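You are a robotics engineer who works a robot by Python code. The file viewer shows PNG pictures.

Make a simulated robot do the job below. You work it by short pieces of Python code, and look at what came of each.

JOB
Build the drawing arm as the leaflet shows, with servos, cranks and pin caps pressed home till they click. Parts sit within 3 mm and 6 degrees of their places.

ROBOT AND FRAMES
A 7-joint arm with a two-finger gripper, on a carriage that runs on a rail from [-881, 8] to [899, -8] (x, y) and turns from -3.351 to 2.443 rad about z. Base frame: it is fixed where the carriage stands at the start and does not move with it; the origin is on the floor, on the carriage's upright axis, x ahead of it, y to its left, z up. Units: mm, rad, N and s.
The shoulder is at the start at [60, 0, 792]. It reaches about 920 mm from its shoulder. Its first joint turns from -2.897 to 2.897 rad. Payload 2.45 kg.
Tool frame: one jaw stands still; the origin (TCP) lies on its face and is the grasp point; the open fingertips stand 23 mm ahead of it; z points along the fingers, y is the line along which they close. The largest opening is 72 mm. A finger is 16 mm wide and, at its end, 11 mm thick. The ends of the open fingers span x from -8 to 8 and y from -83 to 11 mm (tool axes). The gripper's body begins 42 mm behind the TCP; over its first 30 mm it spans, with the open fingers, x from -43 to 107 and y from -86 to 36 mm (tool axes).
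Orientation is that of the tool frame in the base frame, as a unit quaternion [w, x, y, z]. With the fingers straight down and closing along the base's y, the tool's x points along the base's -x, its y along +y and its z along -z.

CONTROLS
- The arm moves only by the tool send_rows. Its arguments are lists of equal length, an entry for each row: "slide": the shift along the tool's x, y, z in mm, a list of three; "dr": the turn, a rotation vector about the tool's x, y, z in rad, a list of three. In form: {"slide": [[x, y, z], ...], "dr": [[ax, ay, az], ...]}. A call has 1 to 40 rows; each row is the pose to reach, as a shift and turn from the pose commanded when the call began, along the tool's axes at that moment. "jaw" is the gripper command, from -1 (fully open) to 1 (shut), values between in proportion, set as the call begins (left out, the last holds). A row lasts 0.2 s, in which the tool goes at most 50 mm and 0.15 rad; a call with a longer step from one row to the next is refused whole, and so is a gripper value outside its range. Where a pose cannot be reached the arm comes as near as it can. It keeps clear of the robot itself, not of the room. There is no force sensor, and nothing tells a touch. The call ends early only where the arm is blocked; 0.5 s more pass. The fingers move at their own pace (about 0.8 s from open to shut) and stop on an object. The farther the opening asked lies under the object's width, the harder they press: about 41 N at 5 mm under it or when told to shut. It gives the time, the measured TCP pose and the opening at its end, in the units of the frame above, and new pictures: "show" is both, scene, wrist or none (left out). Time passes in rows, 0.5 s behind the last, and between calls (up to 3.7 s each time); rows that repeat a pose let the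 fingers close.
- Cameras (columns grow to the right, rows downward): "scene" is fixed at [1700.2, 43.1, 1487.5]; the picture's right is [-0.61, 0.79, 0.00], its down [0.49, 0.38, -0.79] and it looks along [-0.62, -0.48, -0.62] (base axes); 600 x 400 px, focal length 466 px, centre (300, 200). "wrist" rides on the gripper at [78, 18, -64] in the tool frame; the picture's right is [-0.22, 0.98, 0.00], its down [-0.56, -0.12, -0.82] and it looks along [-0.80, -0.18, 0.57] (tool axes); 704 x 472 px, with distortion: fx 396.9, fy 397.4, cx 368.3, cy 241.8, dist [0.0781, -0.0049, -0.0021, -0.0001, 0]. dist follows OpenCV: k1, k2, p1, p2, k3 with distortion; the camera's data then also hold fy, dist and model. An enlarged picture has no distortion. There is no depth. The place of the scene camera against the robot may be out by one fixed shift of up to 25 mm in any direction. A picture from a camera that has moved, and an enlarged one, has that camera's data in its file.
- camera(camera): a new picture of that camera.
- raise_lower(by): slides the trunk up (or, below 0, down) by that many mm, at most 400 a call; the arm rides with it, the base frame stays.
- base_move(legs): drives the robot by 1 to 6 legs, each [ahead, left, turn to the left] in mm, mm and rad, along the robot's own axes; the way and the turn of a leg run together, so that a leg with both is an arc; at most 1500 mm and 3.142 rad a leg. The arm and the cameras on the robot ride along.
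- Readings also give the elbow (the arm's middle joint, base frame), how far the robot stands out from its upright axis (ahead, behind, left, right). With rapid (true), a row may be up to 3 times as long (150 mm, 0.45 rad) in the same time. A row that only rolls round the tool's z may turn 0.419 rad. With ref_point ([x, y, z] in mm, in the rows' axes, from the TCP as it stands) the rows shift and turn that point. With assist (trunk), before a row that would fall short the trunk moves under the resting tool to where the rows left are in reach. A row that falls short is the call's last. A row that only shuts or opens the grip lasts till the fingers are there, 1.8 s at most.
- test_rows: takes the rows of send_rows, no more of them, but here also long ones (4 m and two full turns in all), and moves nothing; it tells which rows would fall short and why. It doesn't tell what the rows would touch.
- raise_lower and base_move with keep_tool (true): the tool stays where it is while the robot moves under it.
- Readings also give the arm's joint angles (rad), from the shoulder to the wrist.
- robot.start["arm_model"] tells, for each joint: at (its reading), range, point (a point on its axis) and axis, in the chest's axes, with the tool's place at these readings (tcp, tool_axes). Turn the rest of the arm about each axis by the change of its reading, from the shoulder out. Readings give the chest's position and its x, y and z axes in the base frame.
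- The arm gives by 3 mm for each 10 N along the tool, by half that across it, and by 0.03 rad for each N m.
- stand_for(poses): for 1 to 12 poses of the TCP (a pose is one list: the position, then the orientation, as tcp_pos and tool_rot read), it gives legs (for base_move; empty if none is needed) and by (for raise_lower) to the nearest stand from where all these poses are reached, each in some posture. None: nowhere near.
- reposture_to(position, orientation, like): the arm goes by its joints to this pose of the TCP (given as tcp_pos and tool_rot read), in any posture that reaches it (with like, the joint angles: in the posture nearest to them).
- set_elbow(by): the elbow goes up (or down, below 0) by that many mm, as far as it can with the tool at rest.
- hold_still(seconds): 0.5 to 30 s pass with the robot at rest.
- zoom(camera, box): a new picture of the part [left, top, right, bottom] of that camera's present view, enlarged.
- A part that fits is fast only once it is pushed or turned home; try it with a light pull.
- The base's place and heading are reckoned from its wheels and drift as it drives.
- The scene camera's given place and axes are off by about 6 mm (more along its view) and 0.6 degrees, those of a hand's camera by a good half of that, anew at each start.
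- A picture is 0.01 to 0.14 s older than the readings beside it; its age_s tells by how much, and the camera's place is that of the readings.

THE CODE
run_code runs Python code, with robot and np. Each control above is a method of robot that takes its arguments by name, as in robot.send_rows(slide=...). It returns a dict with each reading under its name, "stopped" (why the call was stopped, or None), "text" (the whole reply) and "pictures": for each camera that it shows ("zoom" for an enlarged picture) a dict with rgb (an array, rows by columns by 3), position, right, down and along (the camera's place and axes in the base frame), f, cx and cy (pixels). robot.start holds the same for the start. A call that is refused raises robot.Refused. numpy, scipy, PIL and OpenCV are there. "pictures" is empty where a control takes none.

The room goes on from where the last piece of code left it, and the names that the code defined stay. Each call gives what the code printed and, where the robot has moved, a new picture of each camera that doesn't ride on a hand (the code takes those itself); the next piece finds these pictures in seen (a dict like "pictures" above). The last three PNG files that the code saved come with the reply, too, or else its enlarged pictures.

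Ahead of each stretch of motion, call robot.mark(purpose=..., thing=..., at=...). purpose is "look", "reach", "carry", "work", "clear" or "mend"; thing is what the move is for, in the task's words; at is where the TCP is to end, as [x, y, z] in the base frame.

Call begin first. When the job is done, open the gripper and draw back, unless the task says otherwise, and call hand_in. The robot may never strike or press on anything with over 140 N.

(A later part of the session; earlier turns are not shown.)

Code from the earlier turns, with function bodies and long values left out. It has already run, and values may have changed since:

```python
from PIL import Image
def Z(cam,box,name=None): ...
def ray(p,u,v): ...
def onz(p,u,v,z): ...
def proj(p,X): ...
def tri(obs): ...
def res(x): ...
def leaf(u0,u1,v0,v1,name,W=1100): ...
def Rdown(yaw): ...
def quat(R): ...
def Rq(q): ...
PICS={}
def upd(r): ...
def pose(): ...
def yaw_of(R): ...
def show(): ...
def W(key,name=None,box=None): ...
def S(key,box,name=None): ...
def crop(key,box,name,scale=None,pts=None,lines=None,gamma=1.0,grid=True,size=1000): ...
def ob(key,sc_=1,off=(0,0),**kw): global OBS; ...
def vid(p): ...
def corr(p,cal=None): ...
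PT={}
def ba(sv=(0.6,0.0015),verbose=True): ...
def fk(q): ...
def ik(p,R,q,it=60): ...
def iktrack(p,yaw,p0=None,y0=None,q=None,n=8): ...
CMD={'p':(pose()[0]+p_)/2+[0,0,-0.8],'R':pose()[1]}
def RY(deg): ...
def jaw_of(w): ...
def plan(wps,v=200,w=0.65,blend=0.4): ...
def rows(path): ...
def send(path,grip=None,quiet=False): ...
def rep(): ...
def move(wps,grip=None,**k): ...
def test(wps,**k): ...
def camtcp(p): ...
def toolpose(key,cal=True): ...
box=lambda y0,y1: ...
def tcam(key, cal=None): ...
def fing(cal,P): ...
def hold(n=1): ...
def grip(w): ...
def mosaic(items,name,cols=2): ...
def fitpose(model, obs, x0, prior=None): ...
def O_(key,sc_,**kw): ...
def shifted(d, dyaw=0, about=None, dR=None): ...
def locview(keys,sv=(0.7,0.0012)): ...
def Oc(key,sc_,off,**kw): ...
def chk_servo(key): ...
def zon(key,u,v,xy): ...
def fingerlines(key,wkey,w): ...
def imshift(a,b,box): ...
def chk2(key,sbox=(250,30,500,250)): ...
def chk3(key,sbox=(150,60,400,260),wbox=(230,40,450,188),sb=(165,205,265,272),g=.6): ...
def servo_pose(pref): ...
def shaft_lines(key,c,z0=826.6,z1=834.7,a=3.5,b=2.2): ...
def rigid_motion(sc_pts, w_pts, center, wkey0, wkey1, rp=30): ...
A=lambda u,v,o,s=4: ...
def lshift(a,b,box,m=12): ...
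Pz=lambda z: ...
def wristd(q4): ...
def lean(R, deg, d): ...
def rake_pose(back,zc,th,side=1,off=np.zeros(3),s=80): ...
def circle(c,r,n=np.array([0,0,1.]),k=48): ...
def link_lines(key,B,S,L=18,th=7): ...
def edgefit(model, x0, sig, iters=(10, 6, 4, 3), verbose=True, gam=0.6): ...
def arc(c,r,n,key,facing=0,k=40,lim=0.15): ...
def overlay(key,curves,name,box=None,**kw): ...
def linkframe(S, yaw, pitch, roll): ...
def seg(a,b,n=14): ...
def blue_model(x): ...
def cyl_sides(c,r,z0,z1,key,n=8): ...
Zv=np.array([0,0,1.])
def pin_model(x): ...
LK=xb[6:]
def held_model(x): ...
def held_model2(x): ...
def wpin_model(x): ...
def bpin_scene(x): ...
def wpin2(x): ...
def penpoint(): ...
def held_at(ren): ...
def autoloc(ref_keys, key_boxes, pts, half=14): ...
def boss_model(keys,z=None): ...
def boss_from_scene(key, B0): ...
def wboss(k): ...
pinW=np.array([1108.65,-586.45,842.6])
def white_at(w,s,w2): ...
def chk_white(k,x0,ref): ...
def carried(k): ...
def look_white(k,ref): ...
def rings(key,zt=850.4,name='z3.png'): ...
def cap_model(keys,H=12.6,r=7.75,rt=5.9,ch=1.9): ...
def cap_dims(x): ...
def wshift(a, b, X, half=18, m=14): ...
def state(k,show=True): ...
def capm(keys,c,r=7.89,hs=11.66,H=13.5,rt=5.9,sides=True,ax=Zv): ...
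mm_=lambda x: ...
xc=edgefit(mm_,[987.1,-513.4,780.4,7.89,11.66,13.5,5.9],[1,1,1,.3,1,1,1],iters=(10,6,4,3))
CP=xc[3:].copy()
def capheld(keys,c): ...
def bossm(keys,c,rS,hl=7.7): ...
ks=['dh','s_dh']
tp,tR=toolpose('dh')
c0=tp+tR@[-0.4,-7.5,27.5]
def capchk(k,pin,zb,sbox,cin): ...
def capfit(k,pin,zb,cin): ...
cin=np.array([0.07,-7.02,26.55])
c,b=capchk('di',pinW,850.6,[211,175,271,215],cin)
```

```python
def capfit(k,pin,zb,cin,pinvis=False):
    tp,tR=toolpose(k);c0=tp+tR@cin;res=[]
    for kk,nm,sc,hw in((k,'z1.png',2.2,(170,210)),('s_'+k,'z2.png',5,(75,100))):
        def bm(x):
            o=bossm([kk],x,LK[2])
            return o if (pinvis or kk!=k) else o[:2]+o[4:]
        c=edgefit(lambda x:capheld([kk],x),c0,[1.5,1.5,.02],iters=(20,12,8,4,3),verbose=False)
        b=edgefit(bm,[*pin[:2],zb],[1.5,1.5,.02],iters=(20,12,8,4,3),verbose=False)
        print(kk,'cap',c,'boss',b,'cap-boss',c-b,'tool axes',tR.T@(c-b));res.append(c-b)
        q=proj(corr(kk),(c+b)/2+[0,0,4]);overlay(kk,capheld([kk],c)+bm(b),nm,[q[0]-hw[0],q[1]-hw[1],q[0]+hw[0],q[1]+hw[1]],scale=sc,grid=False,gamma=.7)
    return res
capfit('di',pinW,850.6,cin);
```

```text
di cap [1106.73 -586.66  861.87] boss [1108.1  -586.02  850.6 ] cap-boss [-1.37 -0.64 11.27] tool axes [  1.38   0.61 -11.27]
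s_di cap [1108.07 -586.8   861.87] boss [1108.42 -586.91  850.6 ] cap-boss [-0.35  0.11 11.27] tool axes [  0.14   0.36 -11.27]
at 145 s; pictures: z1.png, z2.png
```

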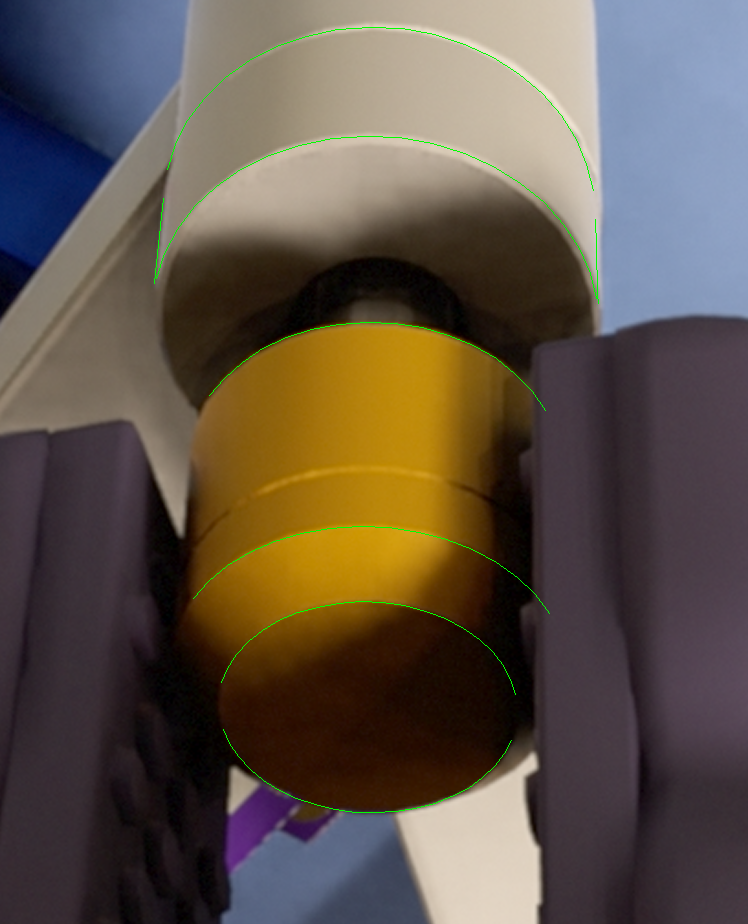

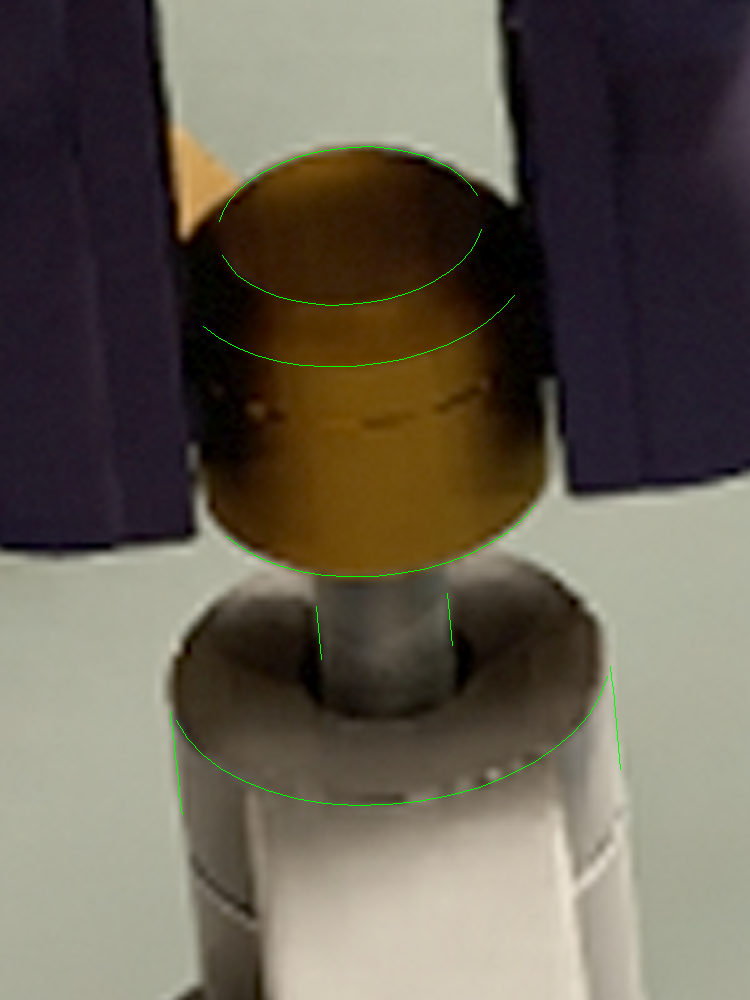

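```python
p0=CMD['p'].copy()
r=move([(p0+[0.8,0.4,-0.7],None,6),(p0+[0.8,0.4,-6.7],None,15)])
def capchk(k,pin,zb,sbox,cin,**kw):
    W(k+'0');cc=proj(corr(k+'0'),[*pin[:2],zb+11]);W(k,None,[int(cc[0]-105),int(cc[1]-70),int(cc[0]+105),int(cc[1]+70)]);S('s_'+k,sbox)
    return capfit(k,pin,zb,cin,**kw)
capchk('dj',pinW,850.6,[211,175,271,215],cin);state('dj2',False)
```

```text
t 146.1 cmd [1104.  -582.8  880.6] yaw -132.0 | read-cmd [-1.1  1.4 -0.3] fk-cmd [-1.36  0.29 -0.9 ] rot mrad [-2. -1. -2.] w 14.7 q [0.646, 0.749, 0.45, 1.623, -0.667, 1.007, -2.049]
dj cap [1108.49 -587.64  854.95] boss [1108.07 -587.68  850.6 ] cap-boss [0.42 0.04 4.35] tool axes [-0.31 -0.26 -4.35]
s_dj cap [1108.15 -587.11  854.95] boss [1107.87 -587.16  850.6 ] cap-boss [0.28 0.06 4.35] tool axes [-0.23 -0.15 -4.35]
purple ear (array([ 0.22, -0.68]), 0.7) white pin (array([-14. ,  13.8]), 0.42) black label (array([ 0.04, -0.04]), 0.99) blue hub (array([-0.1 , -0.07]), 0.97)
at 146 s; pictures: scene, z1.png, z2.png
```

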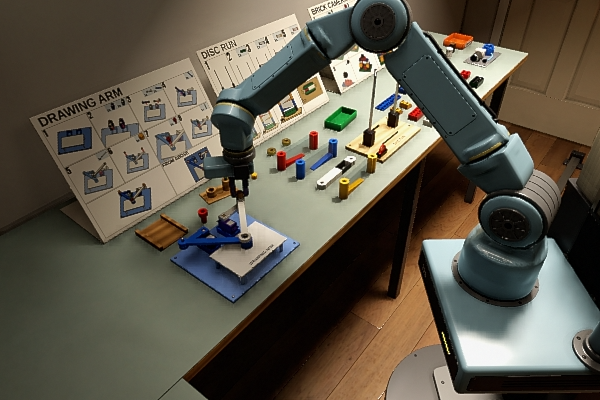

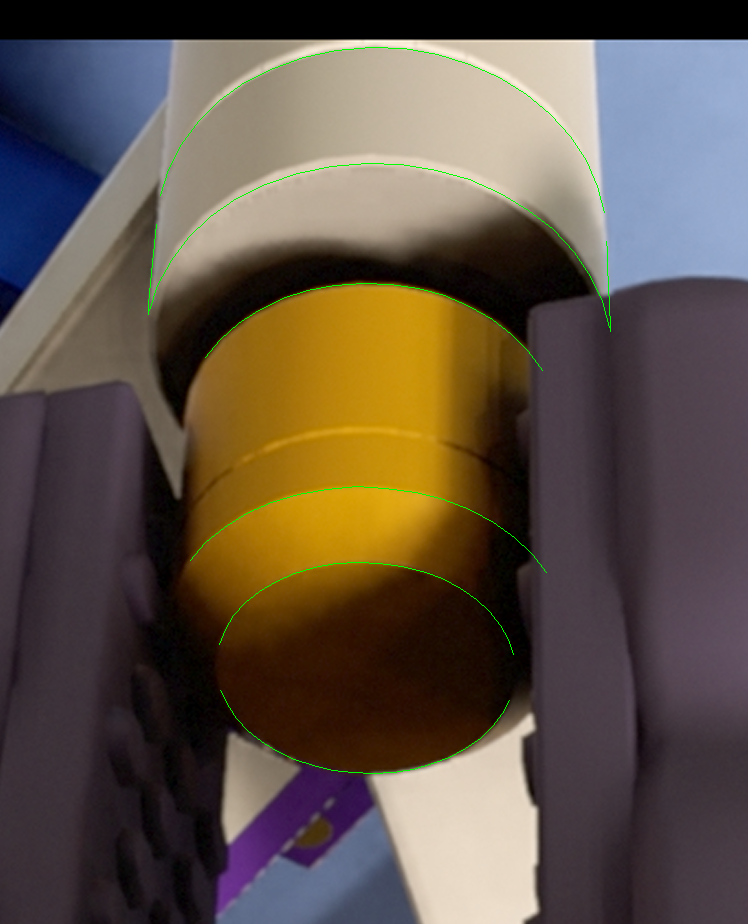

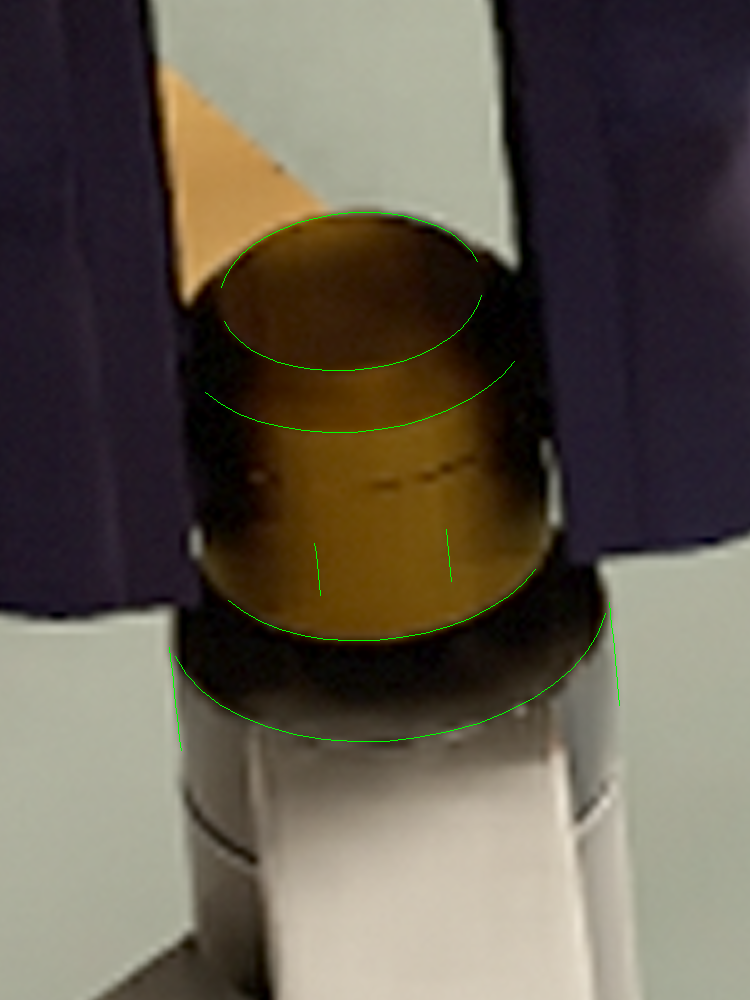

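```python
a=crop('s_po',[100,40,340,330],None,scale=2.2,gamma=.7);b_=crop('s_dj2',[100,40,340,330],None,scale=2.2,gamma=.7)
I=Image.new('RGB',(a.width*2,a.height));I.paste(a,(0,0));I.paste(b_,(a.width,0));I.save('z1.png')
for nm,X,h_ in(('ear',(PT['Pe3']+PT['Pe4'])/2,16),('label',(PT['P1']+PT['P3'])/2,22),('hub',PT['PS'],25),('crank mid',(PT['PS']+pinW)/2-[0,0,6],15),('boss low',pinW+[5,5,-4],20),('ring',np.array([1195,-491,850]),35)):
    print(nm,wshift('s_po','s_dj2',X,h_))
for k in['s_dh','s_di']: print(k,wshift(k,'s_dj',pinW+[7,7,-2],25))
```

```text
ear (array([ 0.64, -0.89]), 0.91)
label (array([ 1.06, -0.95]), 0.98)
hub (array([ 1.08, -0.78]), 0.93)
crank mid (array([1.15, 3.15]), 0.66)
boss low (array([ 2.11, 12.96]), 0.88)
ring (array([-0.19, -1.91]), 0.98)
s_dh (array([ 0.92, -4.  ]), 0.99)
s_di (array([1.29, 1.42]), 0.99)
at 146 s; pictures: z1.png
```

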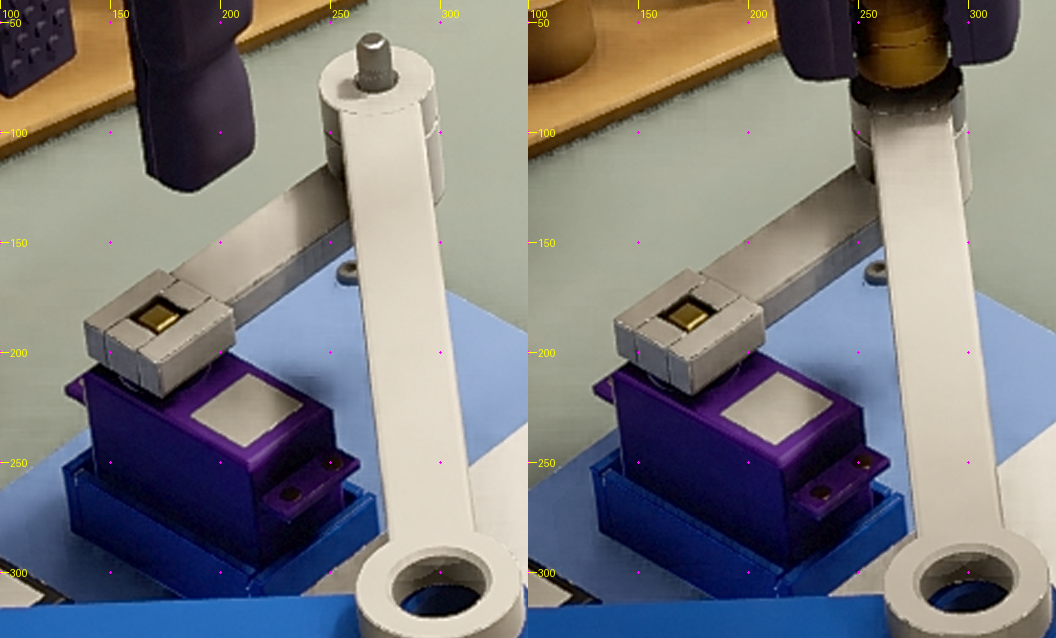

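```python
def pst(k):
    S('s_'+k,[195,185,295,252])
    print('  purple:',[(nm,wshift('s_po','s_'+k,X,h_)[0].tolist()) for nm,X,h_ in(('ear',(PT['Pe3']+PT['Pe4'])/2,16),('label',(PT['P1']+PT['P3'])/2,22),('hub',PT['PS'],25),('ring',np.array([1195,-491,850]),35))])
robot.mark(purpose='work',thing='yellow pin cap, press home',at=[1106,-583,874])
r=move([(CMD['p']+[1.2,0.1,-3.0],None,8)])
capchk('dk',pinW,850.6,[211,175,271,215],cin);pst('dk2')
```

```text
t 147.1 cmd [1105.2 -582.7  877.6] yaw -132.0 | read-cmd [-1.6 -0.1  0.7] fk-cmd [-1.79 -0.13  0.4 ] rot mrad [-2. -1. -2.] w 14.7 q [0.644, 0.752, 0.449, 1.623, -0.668, 1.002, -2.044]
dk cap [1108.6  -587.64  852.72] boss [1108.42 -587.5   850.6 ] cap-boss [ 0.18 -0.14  2.12] tool axes [-0.02 -0.23 -2.12]
s_dk cap [1109.66 -587.07  852.72] boss [1108.7  -587.77  850.6 ] cap-boss [0.96 0.7  2.12] tool axes [-1.16 -0.24 -2.12]
  purple: [('ear', [0.25, -0.33]), ('label', [0.1, 0.03]), ('hub', [-0.77, 0.79]), ('ring', [-0.06, -0.73])]
at 147 s; pictures: scene, z1.png, z2.png
```

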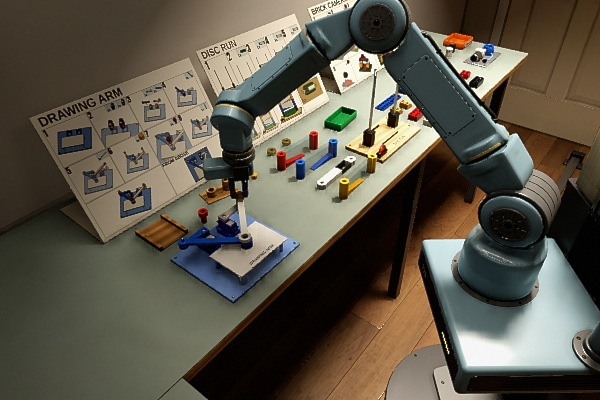

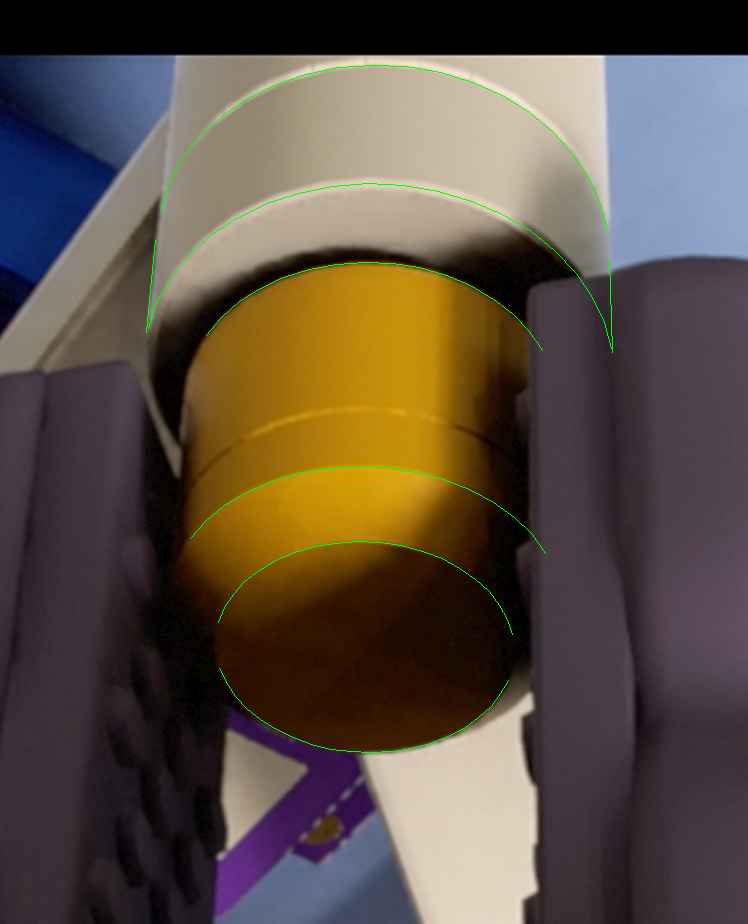

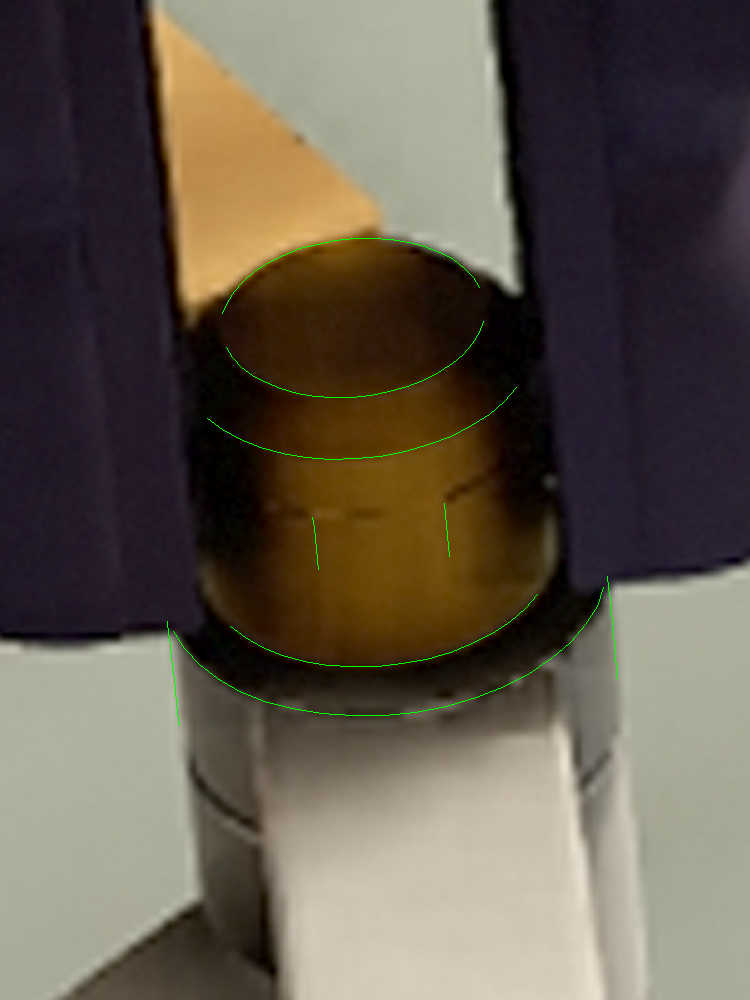

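```python
r=move([(CMD['p']+[0.3,0.1,-3.0],None,8)])
capchk('dl',pinW,850.6,[211,175,271,215],cin);pst('dl2')
```

```text
t 148.2 cmd [1105.5 -582.6  874.6] yaw -132.0 | read-cmd [-2.6 -0.3  2.9] fk-cmd [-1.72 -0.54  2.12] rot mrad [-1.  2. -4.] w 14.7 q [0.642, 0.754, 0.447, 1.623, -0.668, 0.998, -2.04]
dl cap [1108.54 -588.16  851.05] boss [1108.84 -585.87  850.6 ] cap-boss [-0.31 -2.29  0.45] tool axes [ 1.9  -1.31 -0.45]
s_dl cap [1108.38 -587.93  851.05] boss [1108.19 -587.48  850.6 ] cap-boss [ 0.18 -0.45  0.45] tool axes [ 0.21 -0.44 -0.45]
  purple: [('ear', [-0.07, -0.78]), ('label', [0.3, -0.74]), ('hub', [-0.16, -0.25]), ('ring', [-0.39, -1.91])]
at 148 s; pictures: scene, z1.png, z2.png
```

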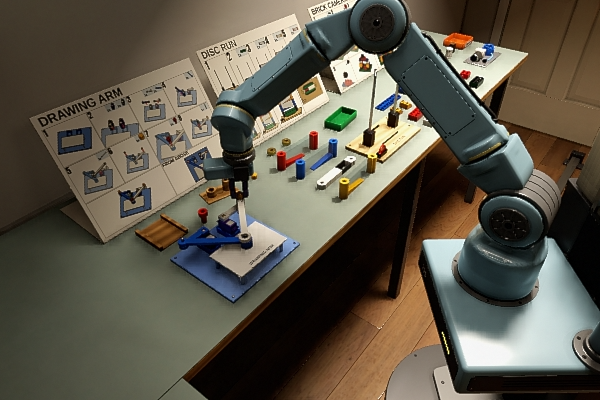

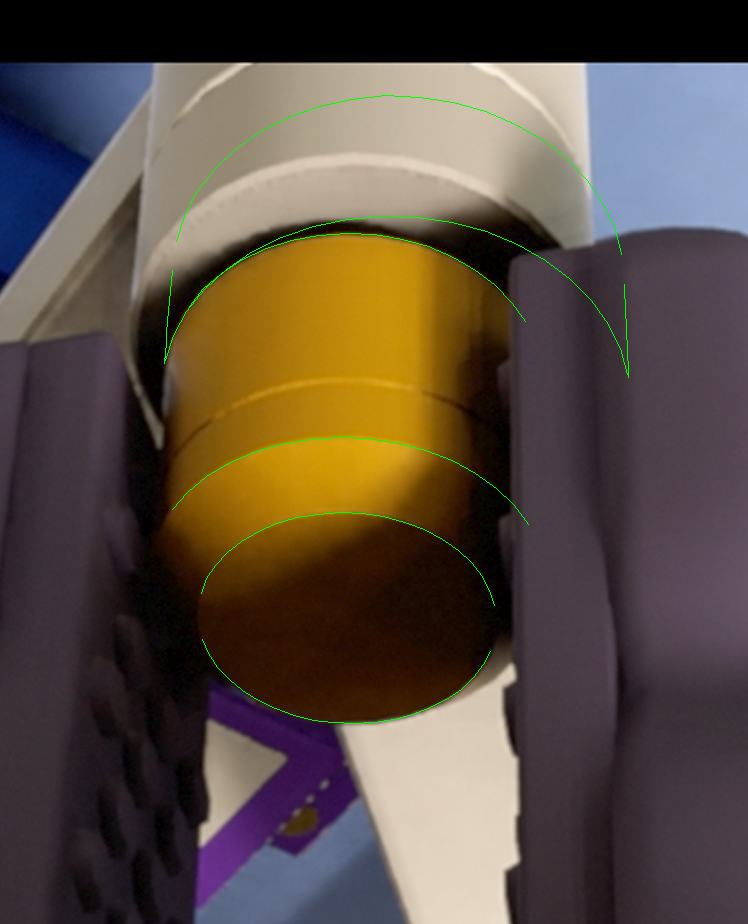

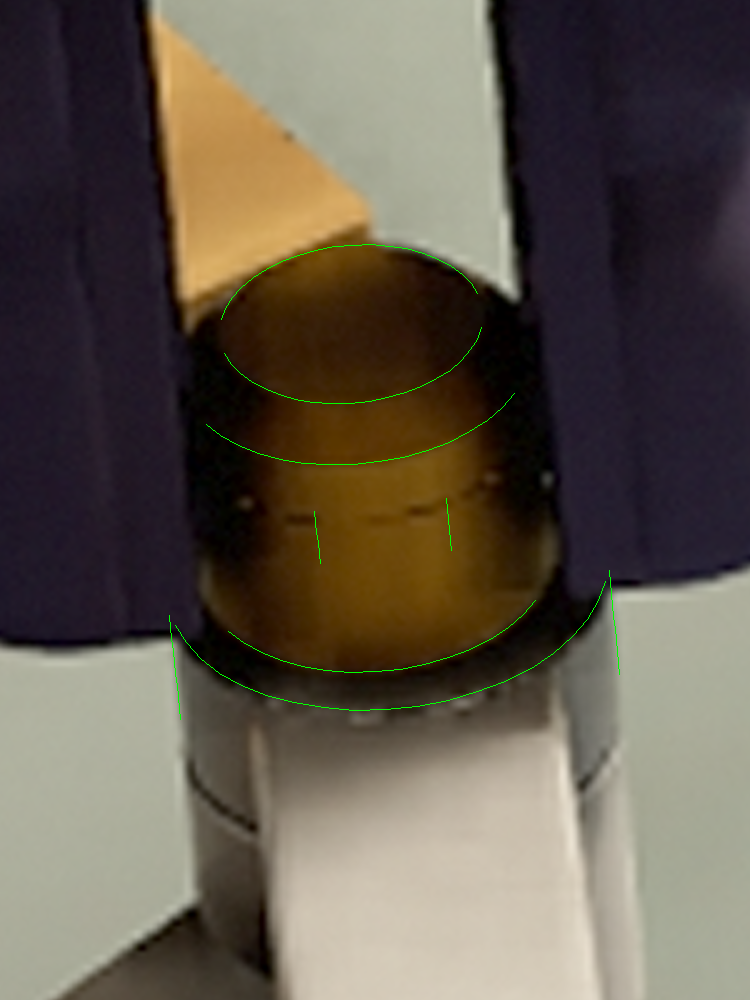

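```python
def gapw(k,cin,g0=1.6):
    # wrist view only: cap and boss coaxial, fit the gap
    tp,tR=toolpose(k);c=edgefit(lambda x:capheld([k],x),tp+tR@cin,[1.5,1.5,.02],iters=(8,4,3),verbose=False)
    def bm(x):
        cc=c+np.array([0,0,-x[0]])+tR[:,1]*x[1];return [(k,arc(cc,LK[2],Zv,k,1)[4:-4])]
    x=edgefit(bm,[g0,0],[2,.5],iters=(10,6,4,3),verbose=False);return x,c,bm(x)
for k,g0 in(('dj',4.3),('dk',2),('dl',2)):
    x,c,m_=gapw(k,cin,g0);print(k,x,toolpose(k)[1].T@(c-toolpose(k)[0]))
ims=[]
for k in('dk','dl'):
    q=proj(corr(k),toolpose(k)[0]+toolpose(k)[1]@cin);ims.append(crop(k,[int(q[0]-130),int(q[1]-170),int(q[0]+130),int(q[1]+60)],None,scale=2.2,gamma=.5))
I=Image.new('RGB',(ims[0].width*2,ims[0].height));I.paste(ims[0],(0,0));I.paste(ims[1],(ims[0].width,0));I.save('z1.png')
crop('s_dl',[220,150,370,300],'z2.png',scale=6,gamma=.45);
```

```text
dj [ 4.94 -0.25] [ 0.11 -7.13 26.55]
dk [ 2.24 -0.2 ] [ 0.12 -7.06 26.55]
dl [ 1.87 -0.13] [ 0.12 -7.05 26.55]
at 148 s; pictures: z1.png, z2.png
```

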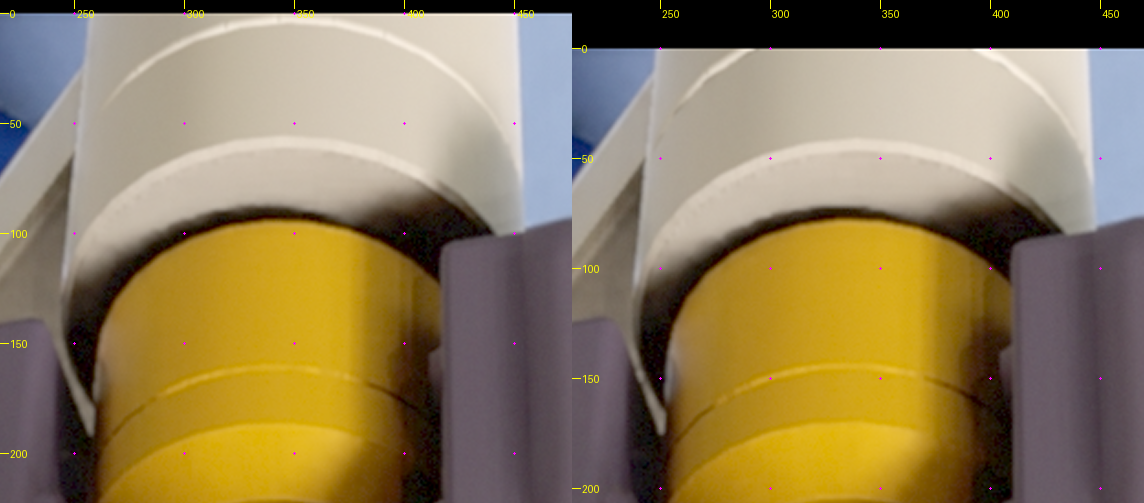

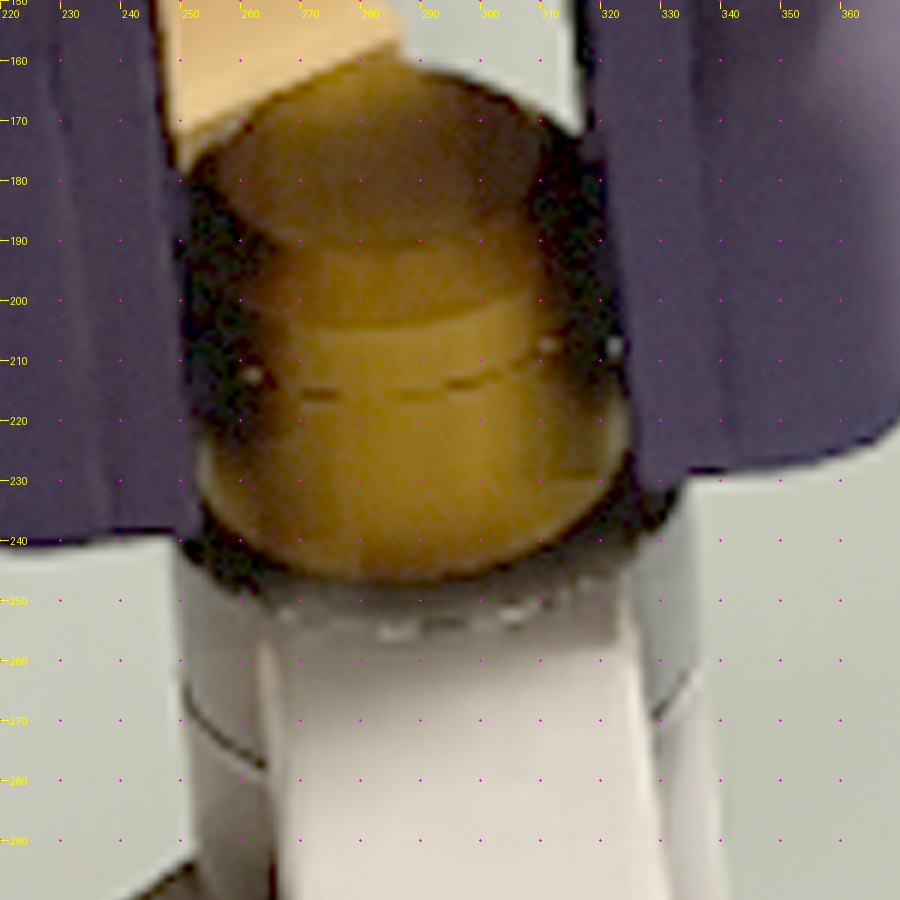

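```python
def capchk2(k,pin,sbox,cin,g0=1.6):
    W(k+'0');tp,tR=toolpose(k+'0');cc=proj(corr(k+'0'),tp+tR@cin);W(k,None,[int(cc[0]-90),int(cc[1]-60),int(cc[0]+90),int(cc[1]+60)]);S('s_'+k,sbox)
    x,c,m_=gapw(k,cin,g0);print('gap',x,'cap in tool',tR.T@(c-tp))
    overlay(k,m_,'z1.png',[150,60,550,460],scale=2,grid=False,gamma=.6);crop('s_'+k,[200,120,400,320],'z2.png',scale=4,gamma=.5)
r=move([(CMD['p']+[1.3,0.2,-3.0],None,8)])
capchk2('dm',pinW,[211,175,271,215],cin);pst('dm2')
```

```text
t 149.3 cmd [1106.8 -582.4  871.6] yaw -132.0 | read-cmd [-4.4  0.9  4.9] fk-cmd [-4.4  -0.59  4.5 ] rot mrad [-5.  2. -6.] w 14.7 q [0.641, 0.752, 0.443, 1.628, -0.67, 0.991, -2.032]
gap [ 1.54 -0.39] cap in tool [ 0.05 -7.06 26.55]
  purple: [('ear', [0.01, -0.4]), ('label', [0.51, -0.88]), ('hub', [0.83, -0.99]), ('ring', [-0.64, -1.92])]
at 149 s; pictures: scene, z1.png, z2.png
```

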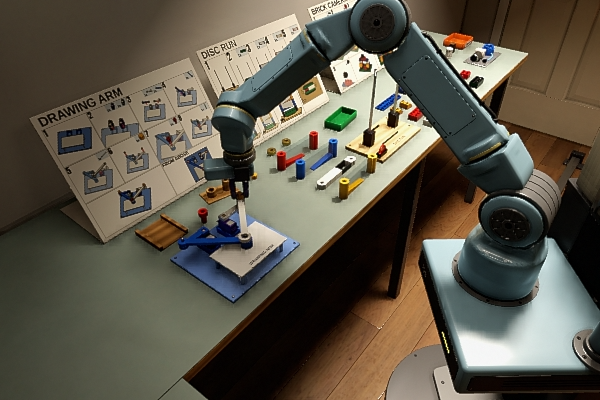

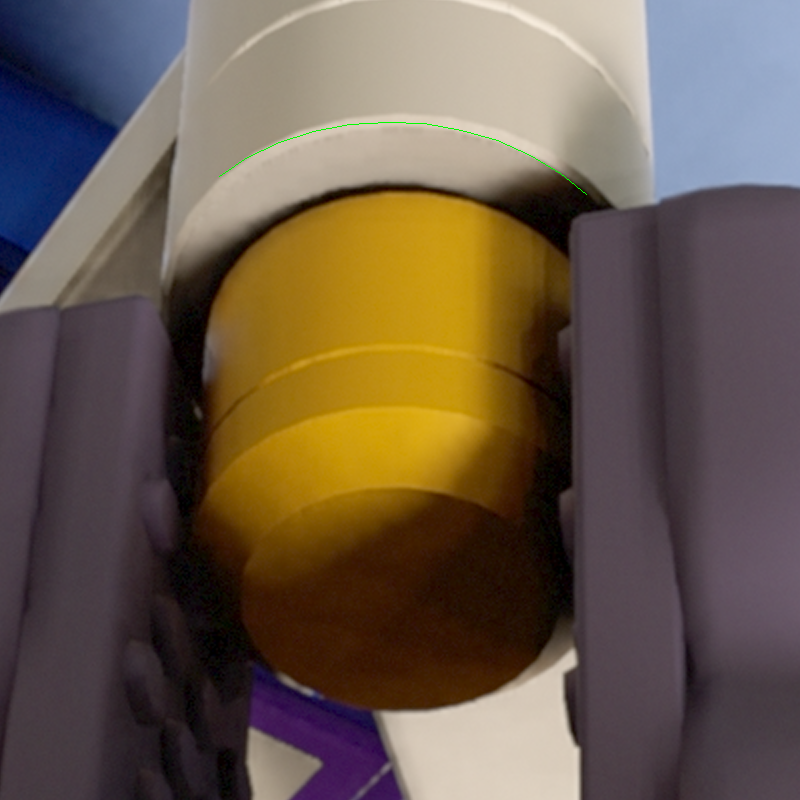

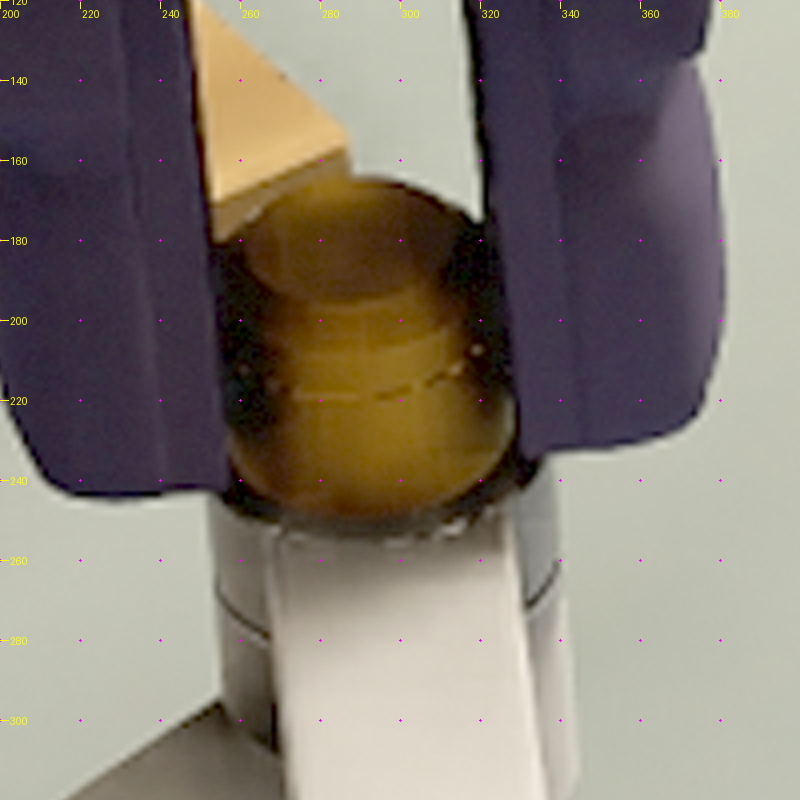

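```python
robot.mark(purpose='work',thing='yellow pin cap, light pull',at=[1104,-583,879])
r=move([(np.array([1103.8,-582.7,879.2]),None,12)])
capchk2('dn',pinW,[211,175,271,215],cin);pst('dn2')
```

```text
t 150.6 cmd [1103.8 -582.7  879.2] yaw -132.0 | read-cmd [-0.4 -0.3  0.6] fk-cmd [-1.5  -0.58  0.36] rot mrad [0. 0. 3.] w 14.7 q [0.646, 0.75, 0.449, 1.621, -0.667, 1.007, -2.051]
gap [ 0.52 -0.09] cap in tool [ 0.15 -7.09 26.55]
  purple: [('ear', [-0.48, -5.28]), ('label', [-0.78, -4.98]), ('hub', [-0.96, -4.64]), ('ring', [-0.93, -1.15])]
at 151 s; pictures: scene, z1.png, z2.png
```

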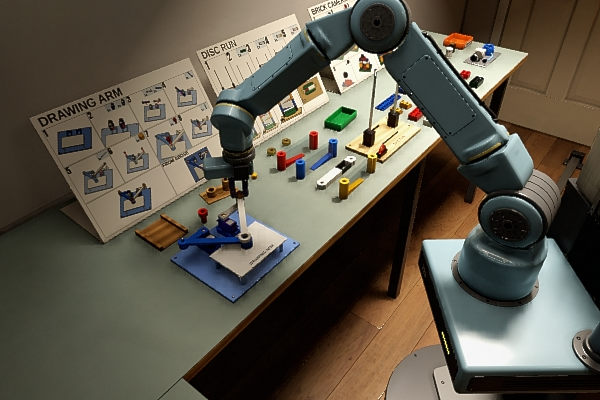

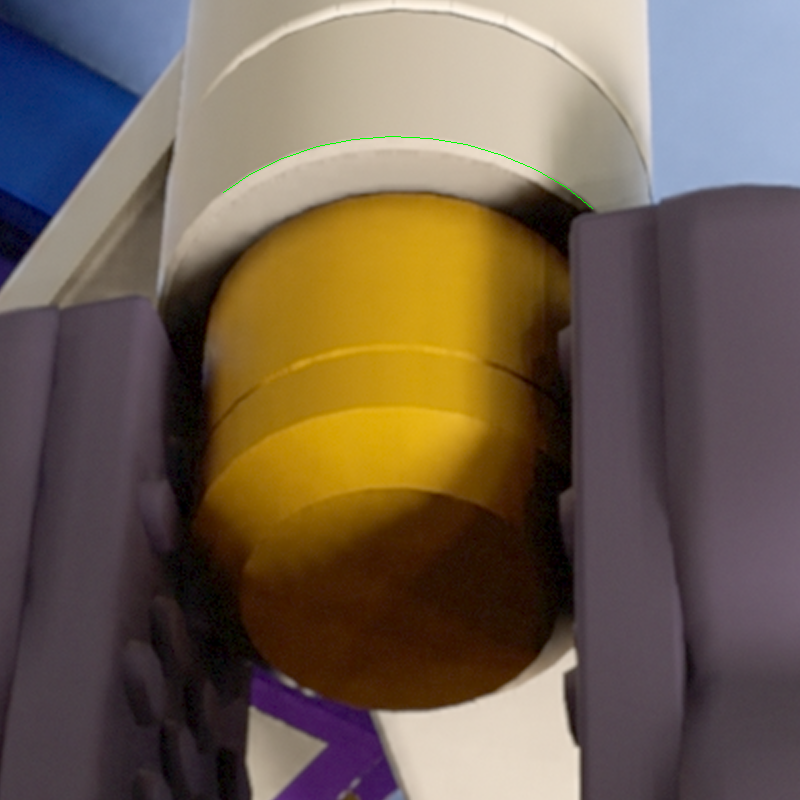

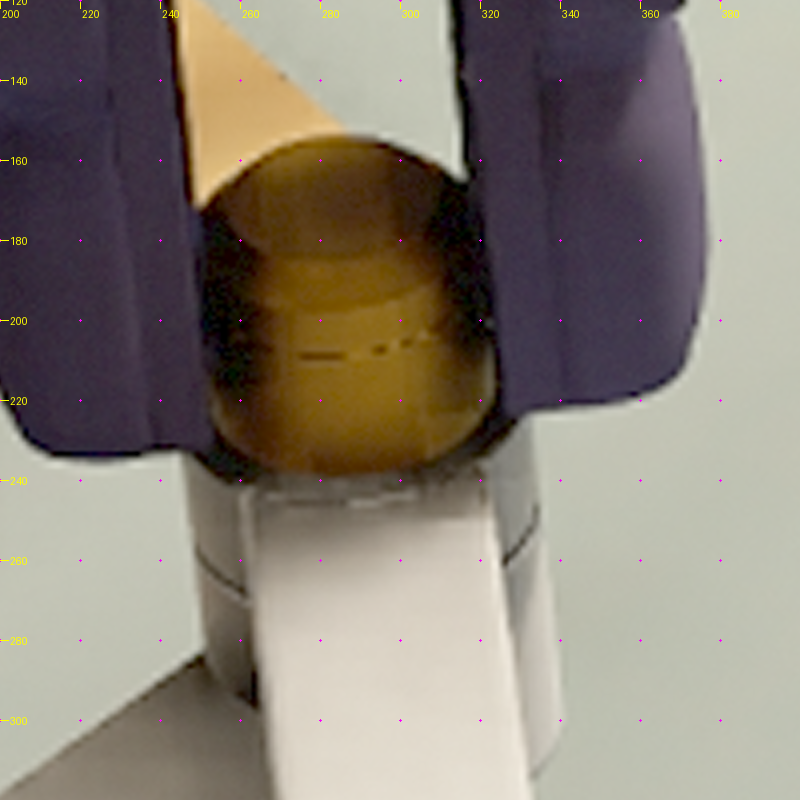

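```python
robot.mark(purpose='clear',thing='yellow pin cap',at=[1103,-582,900])
p0=CMD['p'].copy();ty=CMD['R'][:,1]
r=send(hold(2),30,quiet=True)
r=move([(p0+1.5*ty+[0,0,4],None,30),(p0+1.5*ty+[0,0,23],None,100)])
robot.mark(purpose='mend',thing='purple servo, press home again',at=[1165,-575,846])
r=move([(np.array([1150,-576.5,900.]),RY(190)),(np.array([1165.4,-574.6,885.]),RY(179.5)),(np.array([1165.4,-574.6,872.]),RY(179.5),60)])
pst('do');crop('s_do',[60,0,420,400],'z2.png',scale=2.6,gamma=.8);W('do','z1.png');S('s_do1',[211,175,271,215],'z3.png');
```

```text
t 152.6 cmd [1102.69 -581.7   902.2 ] yaw -132.0 | read-cmd [-0.69  0.4   0.1 ] fk-cmd [-0.66  0.23 -0.77] rot mrad [ 1. -2.  3.] w 30.2 q [0.654, 0.716, 0.461, 1.611, -0.661, 1.058, -2.082]
t 155.0 cmd [1165.4 -574.6  872. ] yaw 179.5 | read-cmd [-1.7  0.   1.1] fk-cmd [-1.42 -0.25  0.89] rot mrad [-0. -4. -3.] w 30.2 q [0.41, 0.757, 0.253, 1.567, -0.489, 0.984, -1.227]
  purple: [('ear', [3.3, -4.16]), ('label', [6.19, -6.62]), ('hub', [7.83, -8.37]), ('ring', [7.56, -8.67])]
at 155 s; pictures: scene, z2.png, z1.png, z3.png
```

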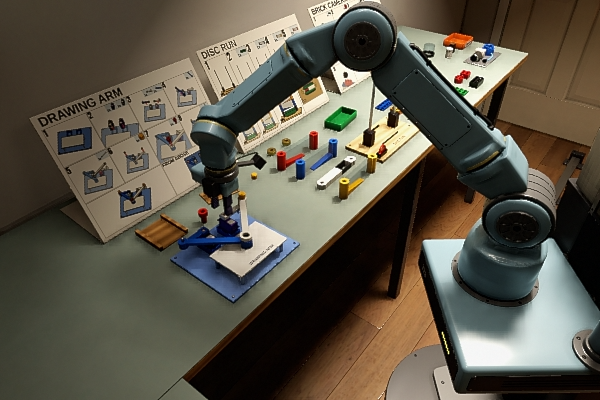

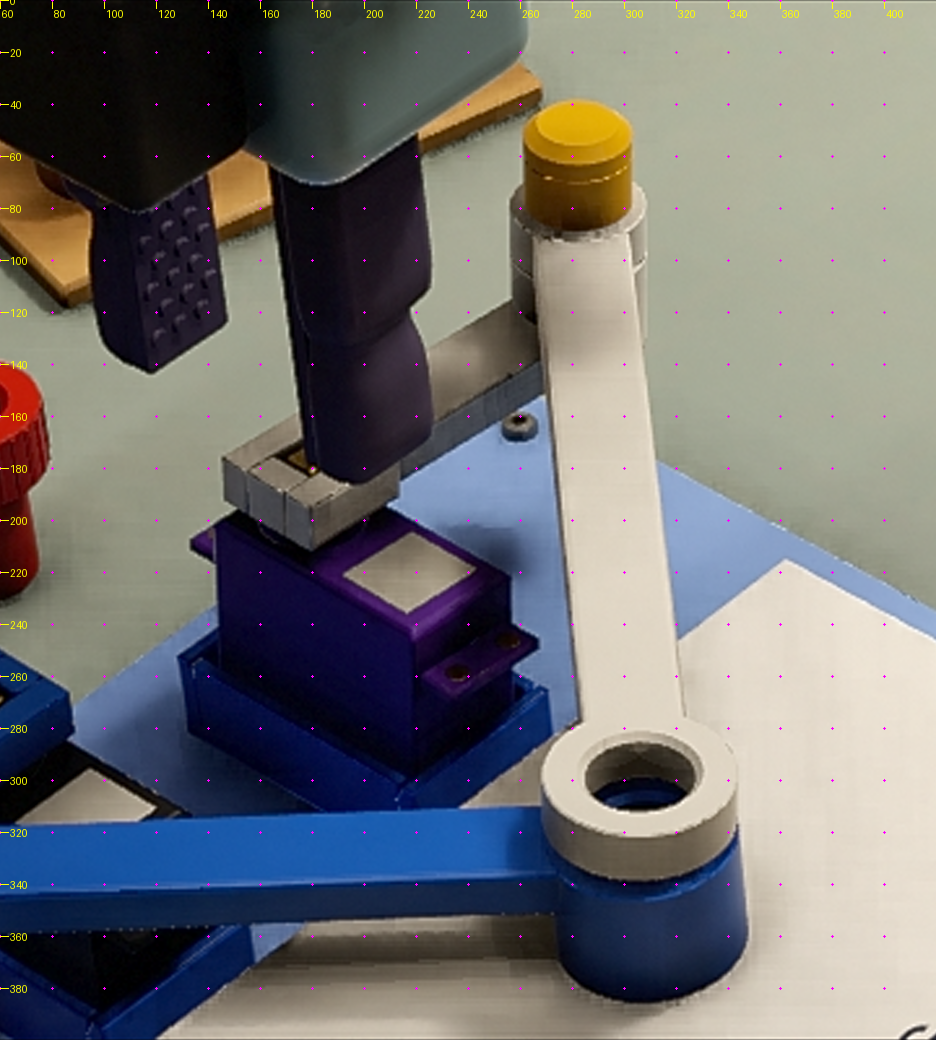

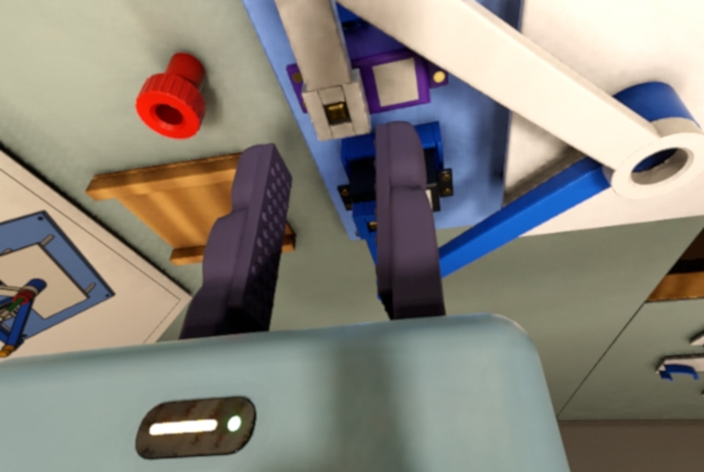

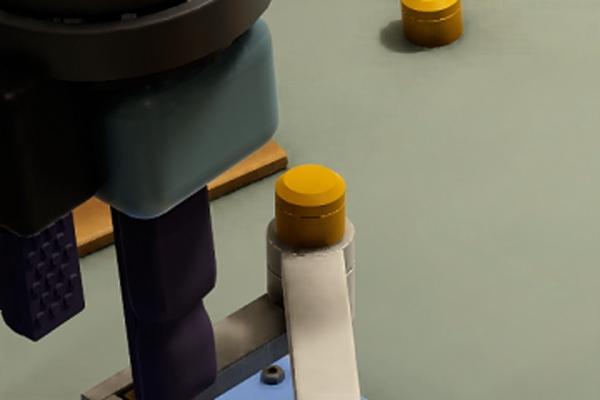

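```python
robot.mark(purpose='mend',thing='purple servo, press home again',at=[1165,-575,838])
r=move([(np.array([1165.4,-574.6,851.]),None,60),(np.array([1165.4,-574.6,838.]),None,18)])
pst('dp');W('dp','z1.png');crop('s_dp',[60,0,420,400],'z2.png',scale=2.6,gamma=.8);
```

```text
t 156.9 cmd [1165.4 -574.6  838. ] yaw 179.5 | read-cmd [ 2.8  0.5 10.1] fk-cmd [ 1.8  -0.43  8.68] rot mrad [ -2. -10.  -1.] w 30.2 q [0.403, 0.799, 0.248, 1.576, -0.482, 0.922, -1.199]
  purple: [('ear', [0.59, -0.2]), ('label', [8.52, 5.13]), ('hub', [0.97, -0.1]), ('ring', [5.96, -1.25])]
at 157 s; pictures: scene, z1.png, z2.png
```

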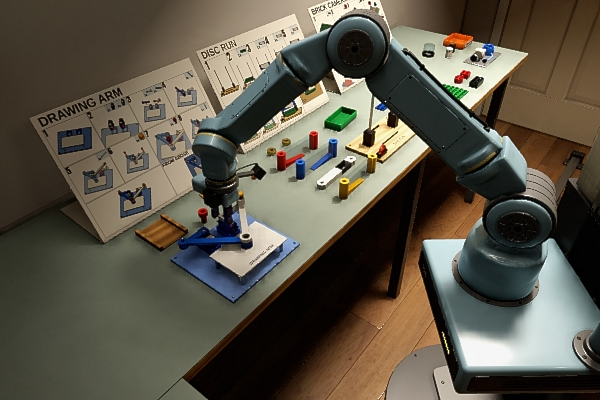

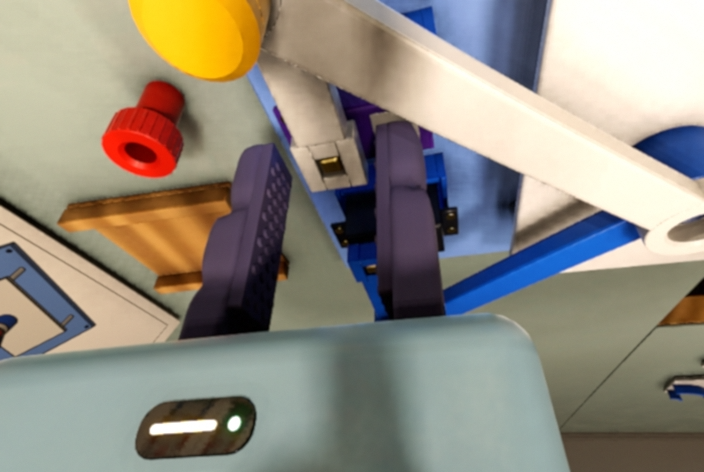

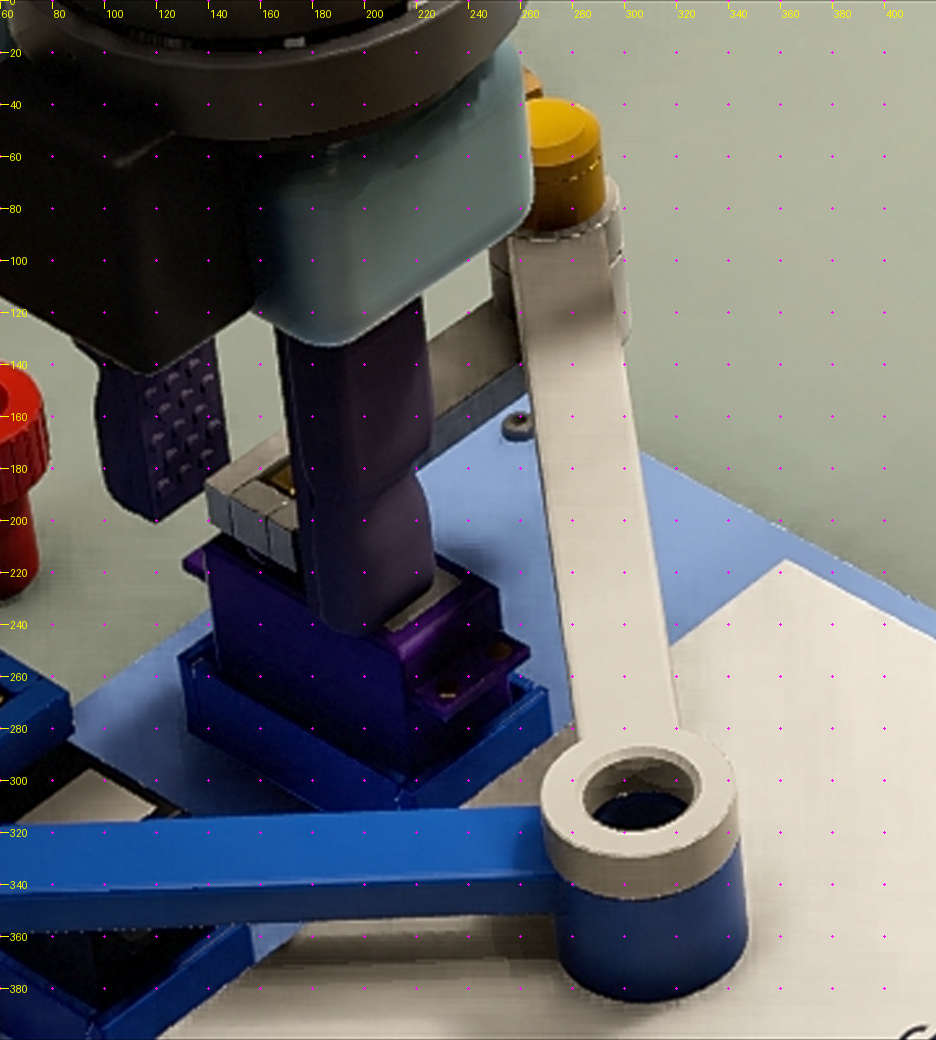

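```python
print(PT['cap2'])
pre=np.array([PT['cap2'][0]+0.5,PT['cap2'][1]+12,833.])
wps=[(np.array([1165.4,-574.6,850.]),None,40),(np.array([1165.4,-574.6,900.]),None,120),(np.array([1100,-605,908.]),None),(np.array([1000,-652,895.]),None),(pre+[4,2,25],RY(180)),(pre,RY(180),80)]
robot.mark(purpose='reach',thing='second yellow pin cap',at=[960,-676,805])
r=move(wps,grip=28)
pst('dq');crop('s_dq',[60,0,420,400],'z2.png',scale=2.6,gamma=.8)
W('ea0','z1.png');c=proj(corr('ea0'),PT['cap2']);W('ea',None,[int(c[0]-90),int(c[1]-60),int(c[0]+90),int(c[1]+60)])
x2=edgefit(lambda x:capm(['ea'],x,*CP),[*PT['cap2'][:2],780.5],[2,2,.05],iters=(25,15,8,4,3))
tp,tR=toolpose('ea');print('in tool',tR.T@(x2-tp));overlay('ea',capm(['ea'],x2,*CP),'z3.png',[200,30,520,350],scale=3,grid=False)
```

```text
[ 959.58 -684.01  793.26]
t 160.2 cmd [ 960.08 -672.01  833.  ] yaw 180.0 | read-cmd [-0.88  0.11 -0.4 ] fk-cmd [-1.38  0.58 -1.12] rot mrad [ 8. -0. -8.] w 27.9 q [0.754, 0.922, 0.23, 1.351, -0.513, 1.056, -1.648]
  purple: [('ear', [0.11, -0.19]), ('label', [0.09, -0.05]), ('hub', [0.01, 0.16]), ('ring', [6.06, -0.66])]
fit [ 958.24 -683.36  782.54] med res mm 0.04 n 91
in tool [  0.14 -12.06  52.15]
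at 160 s; pictures: scene, z2.png, z1.png, z3.png
```

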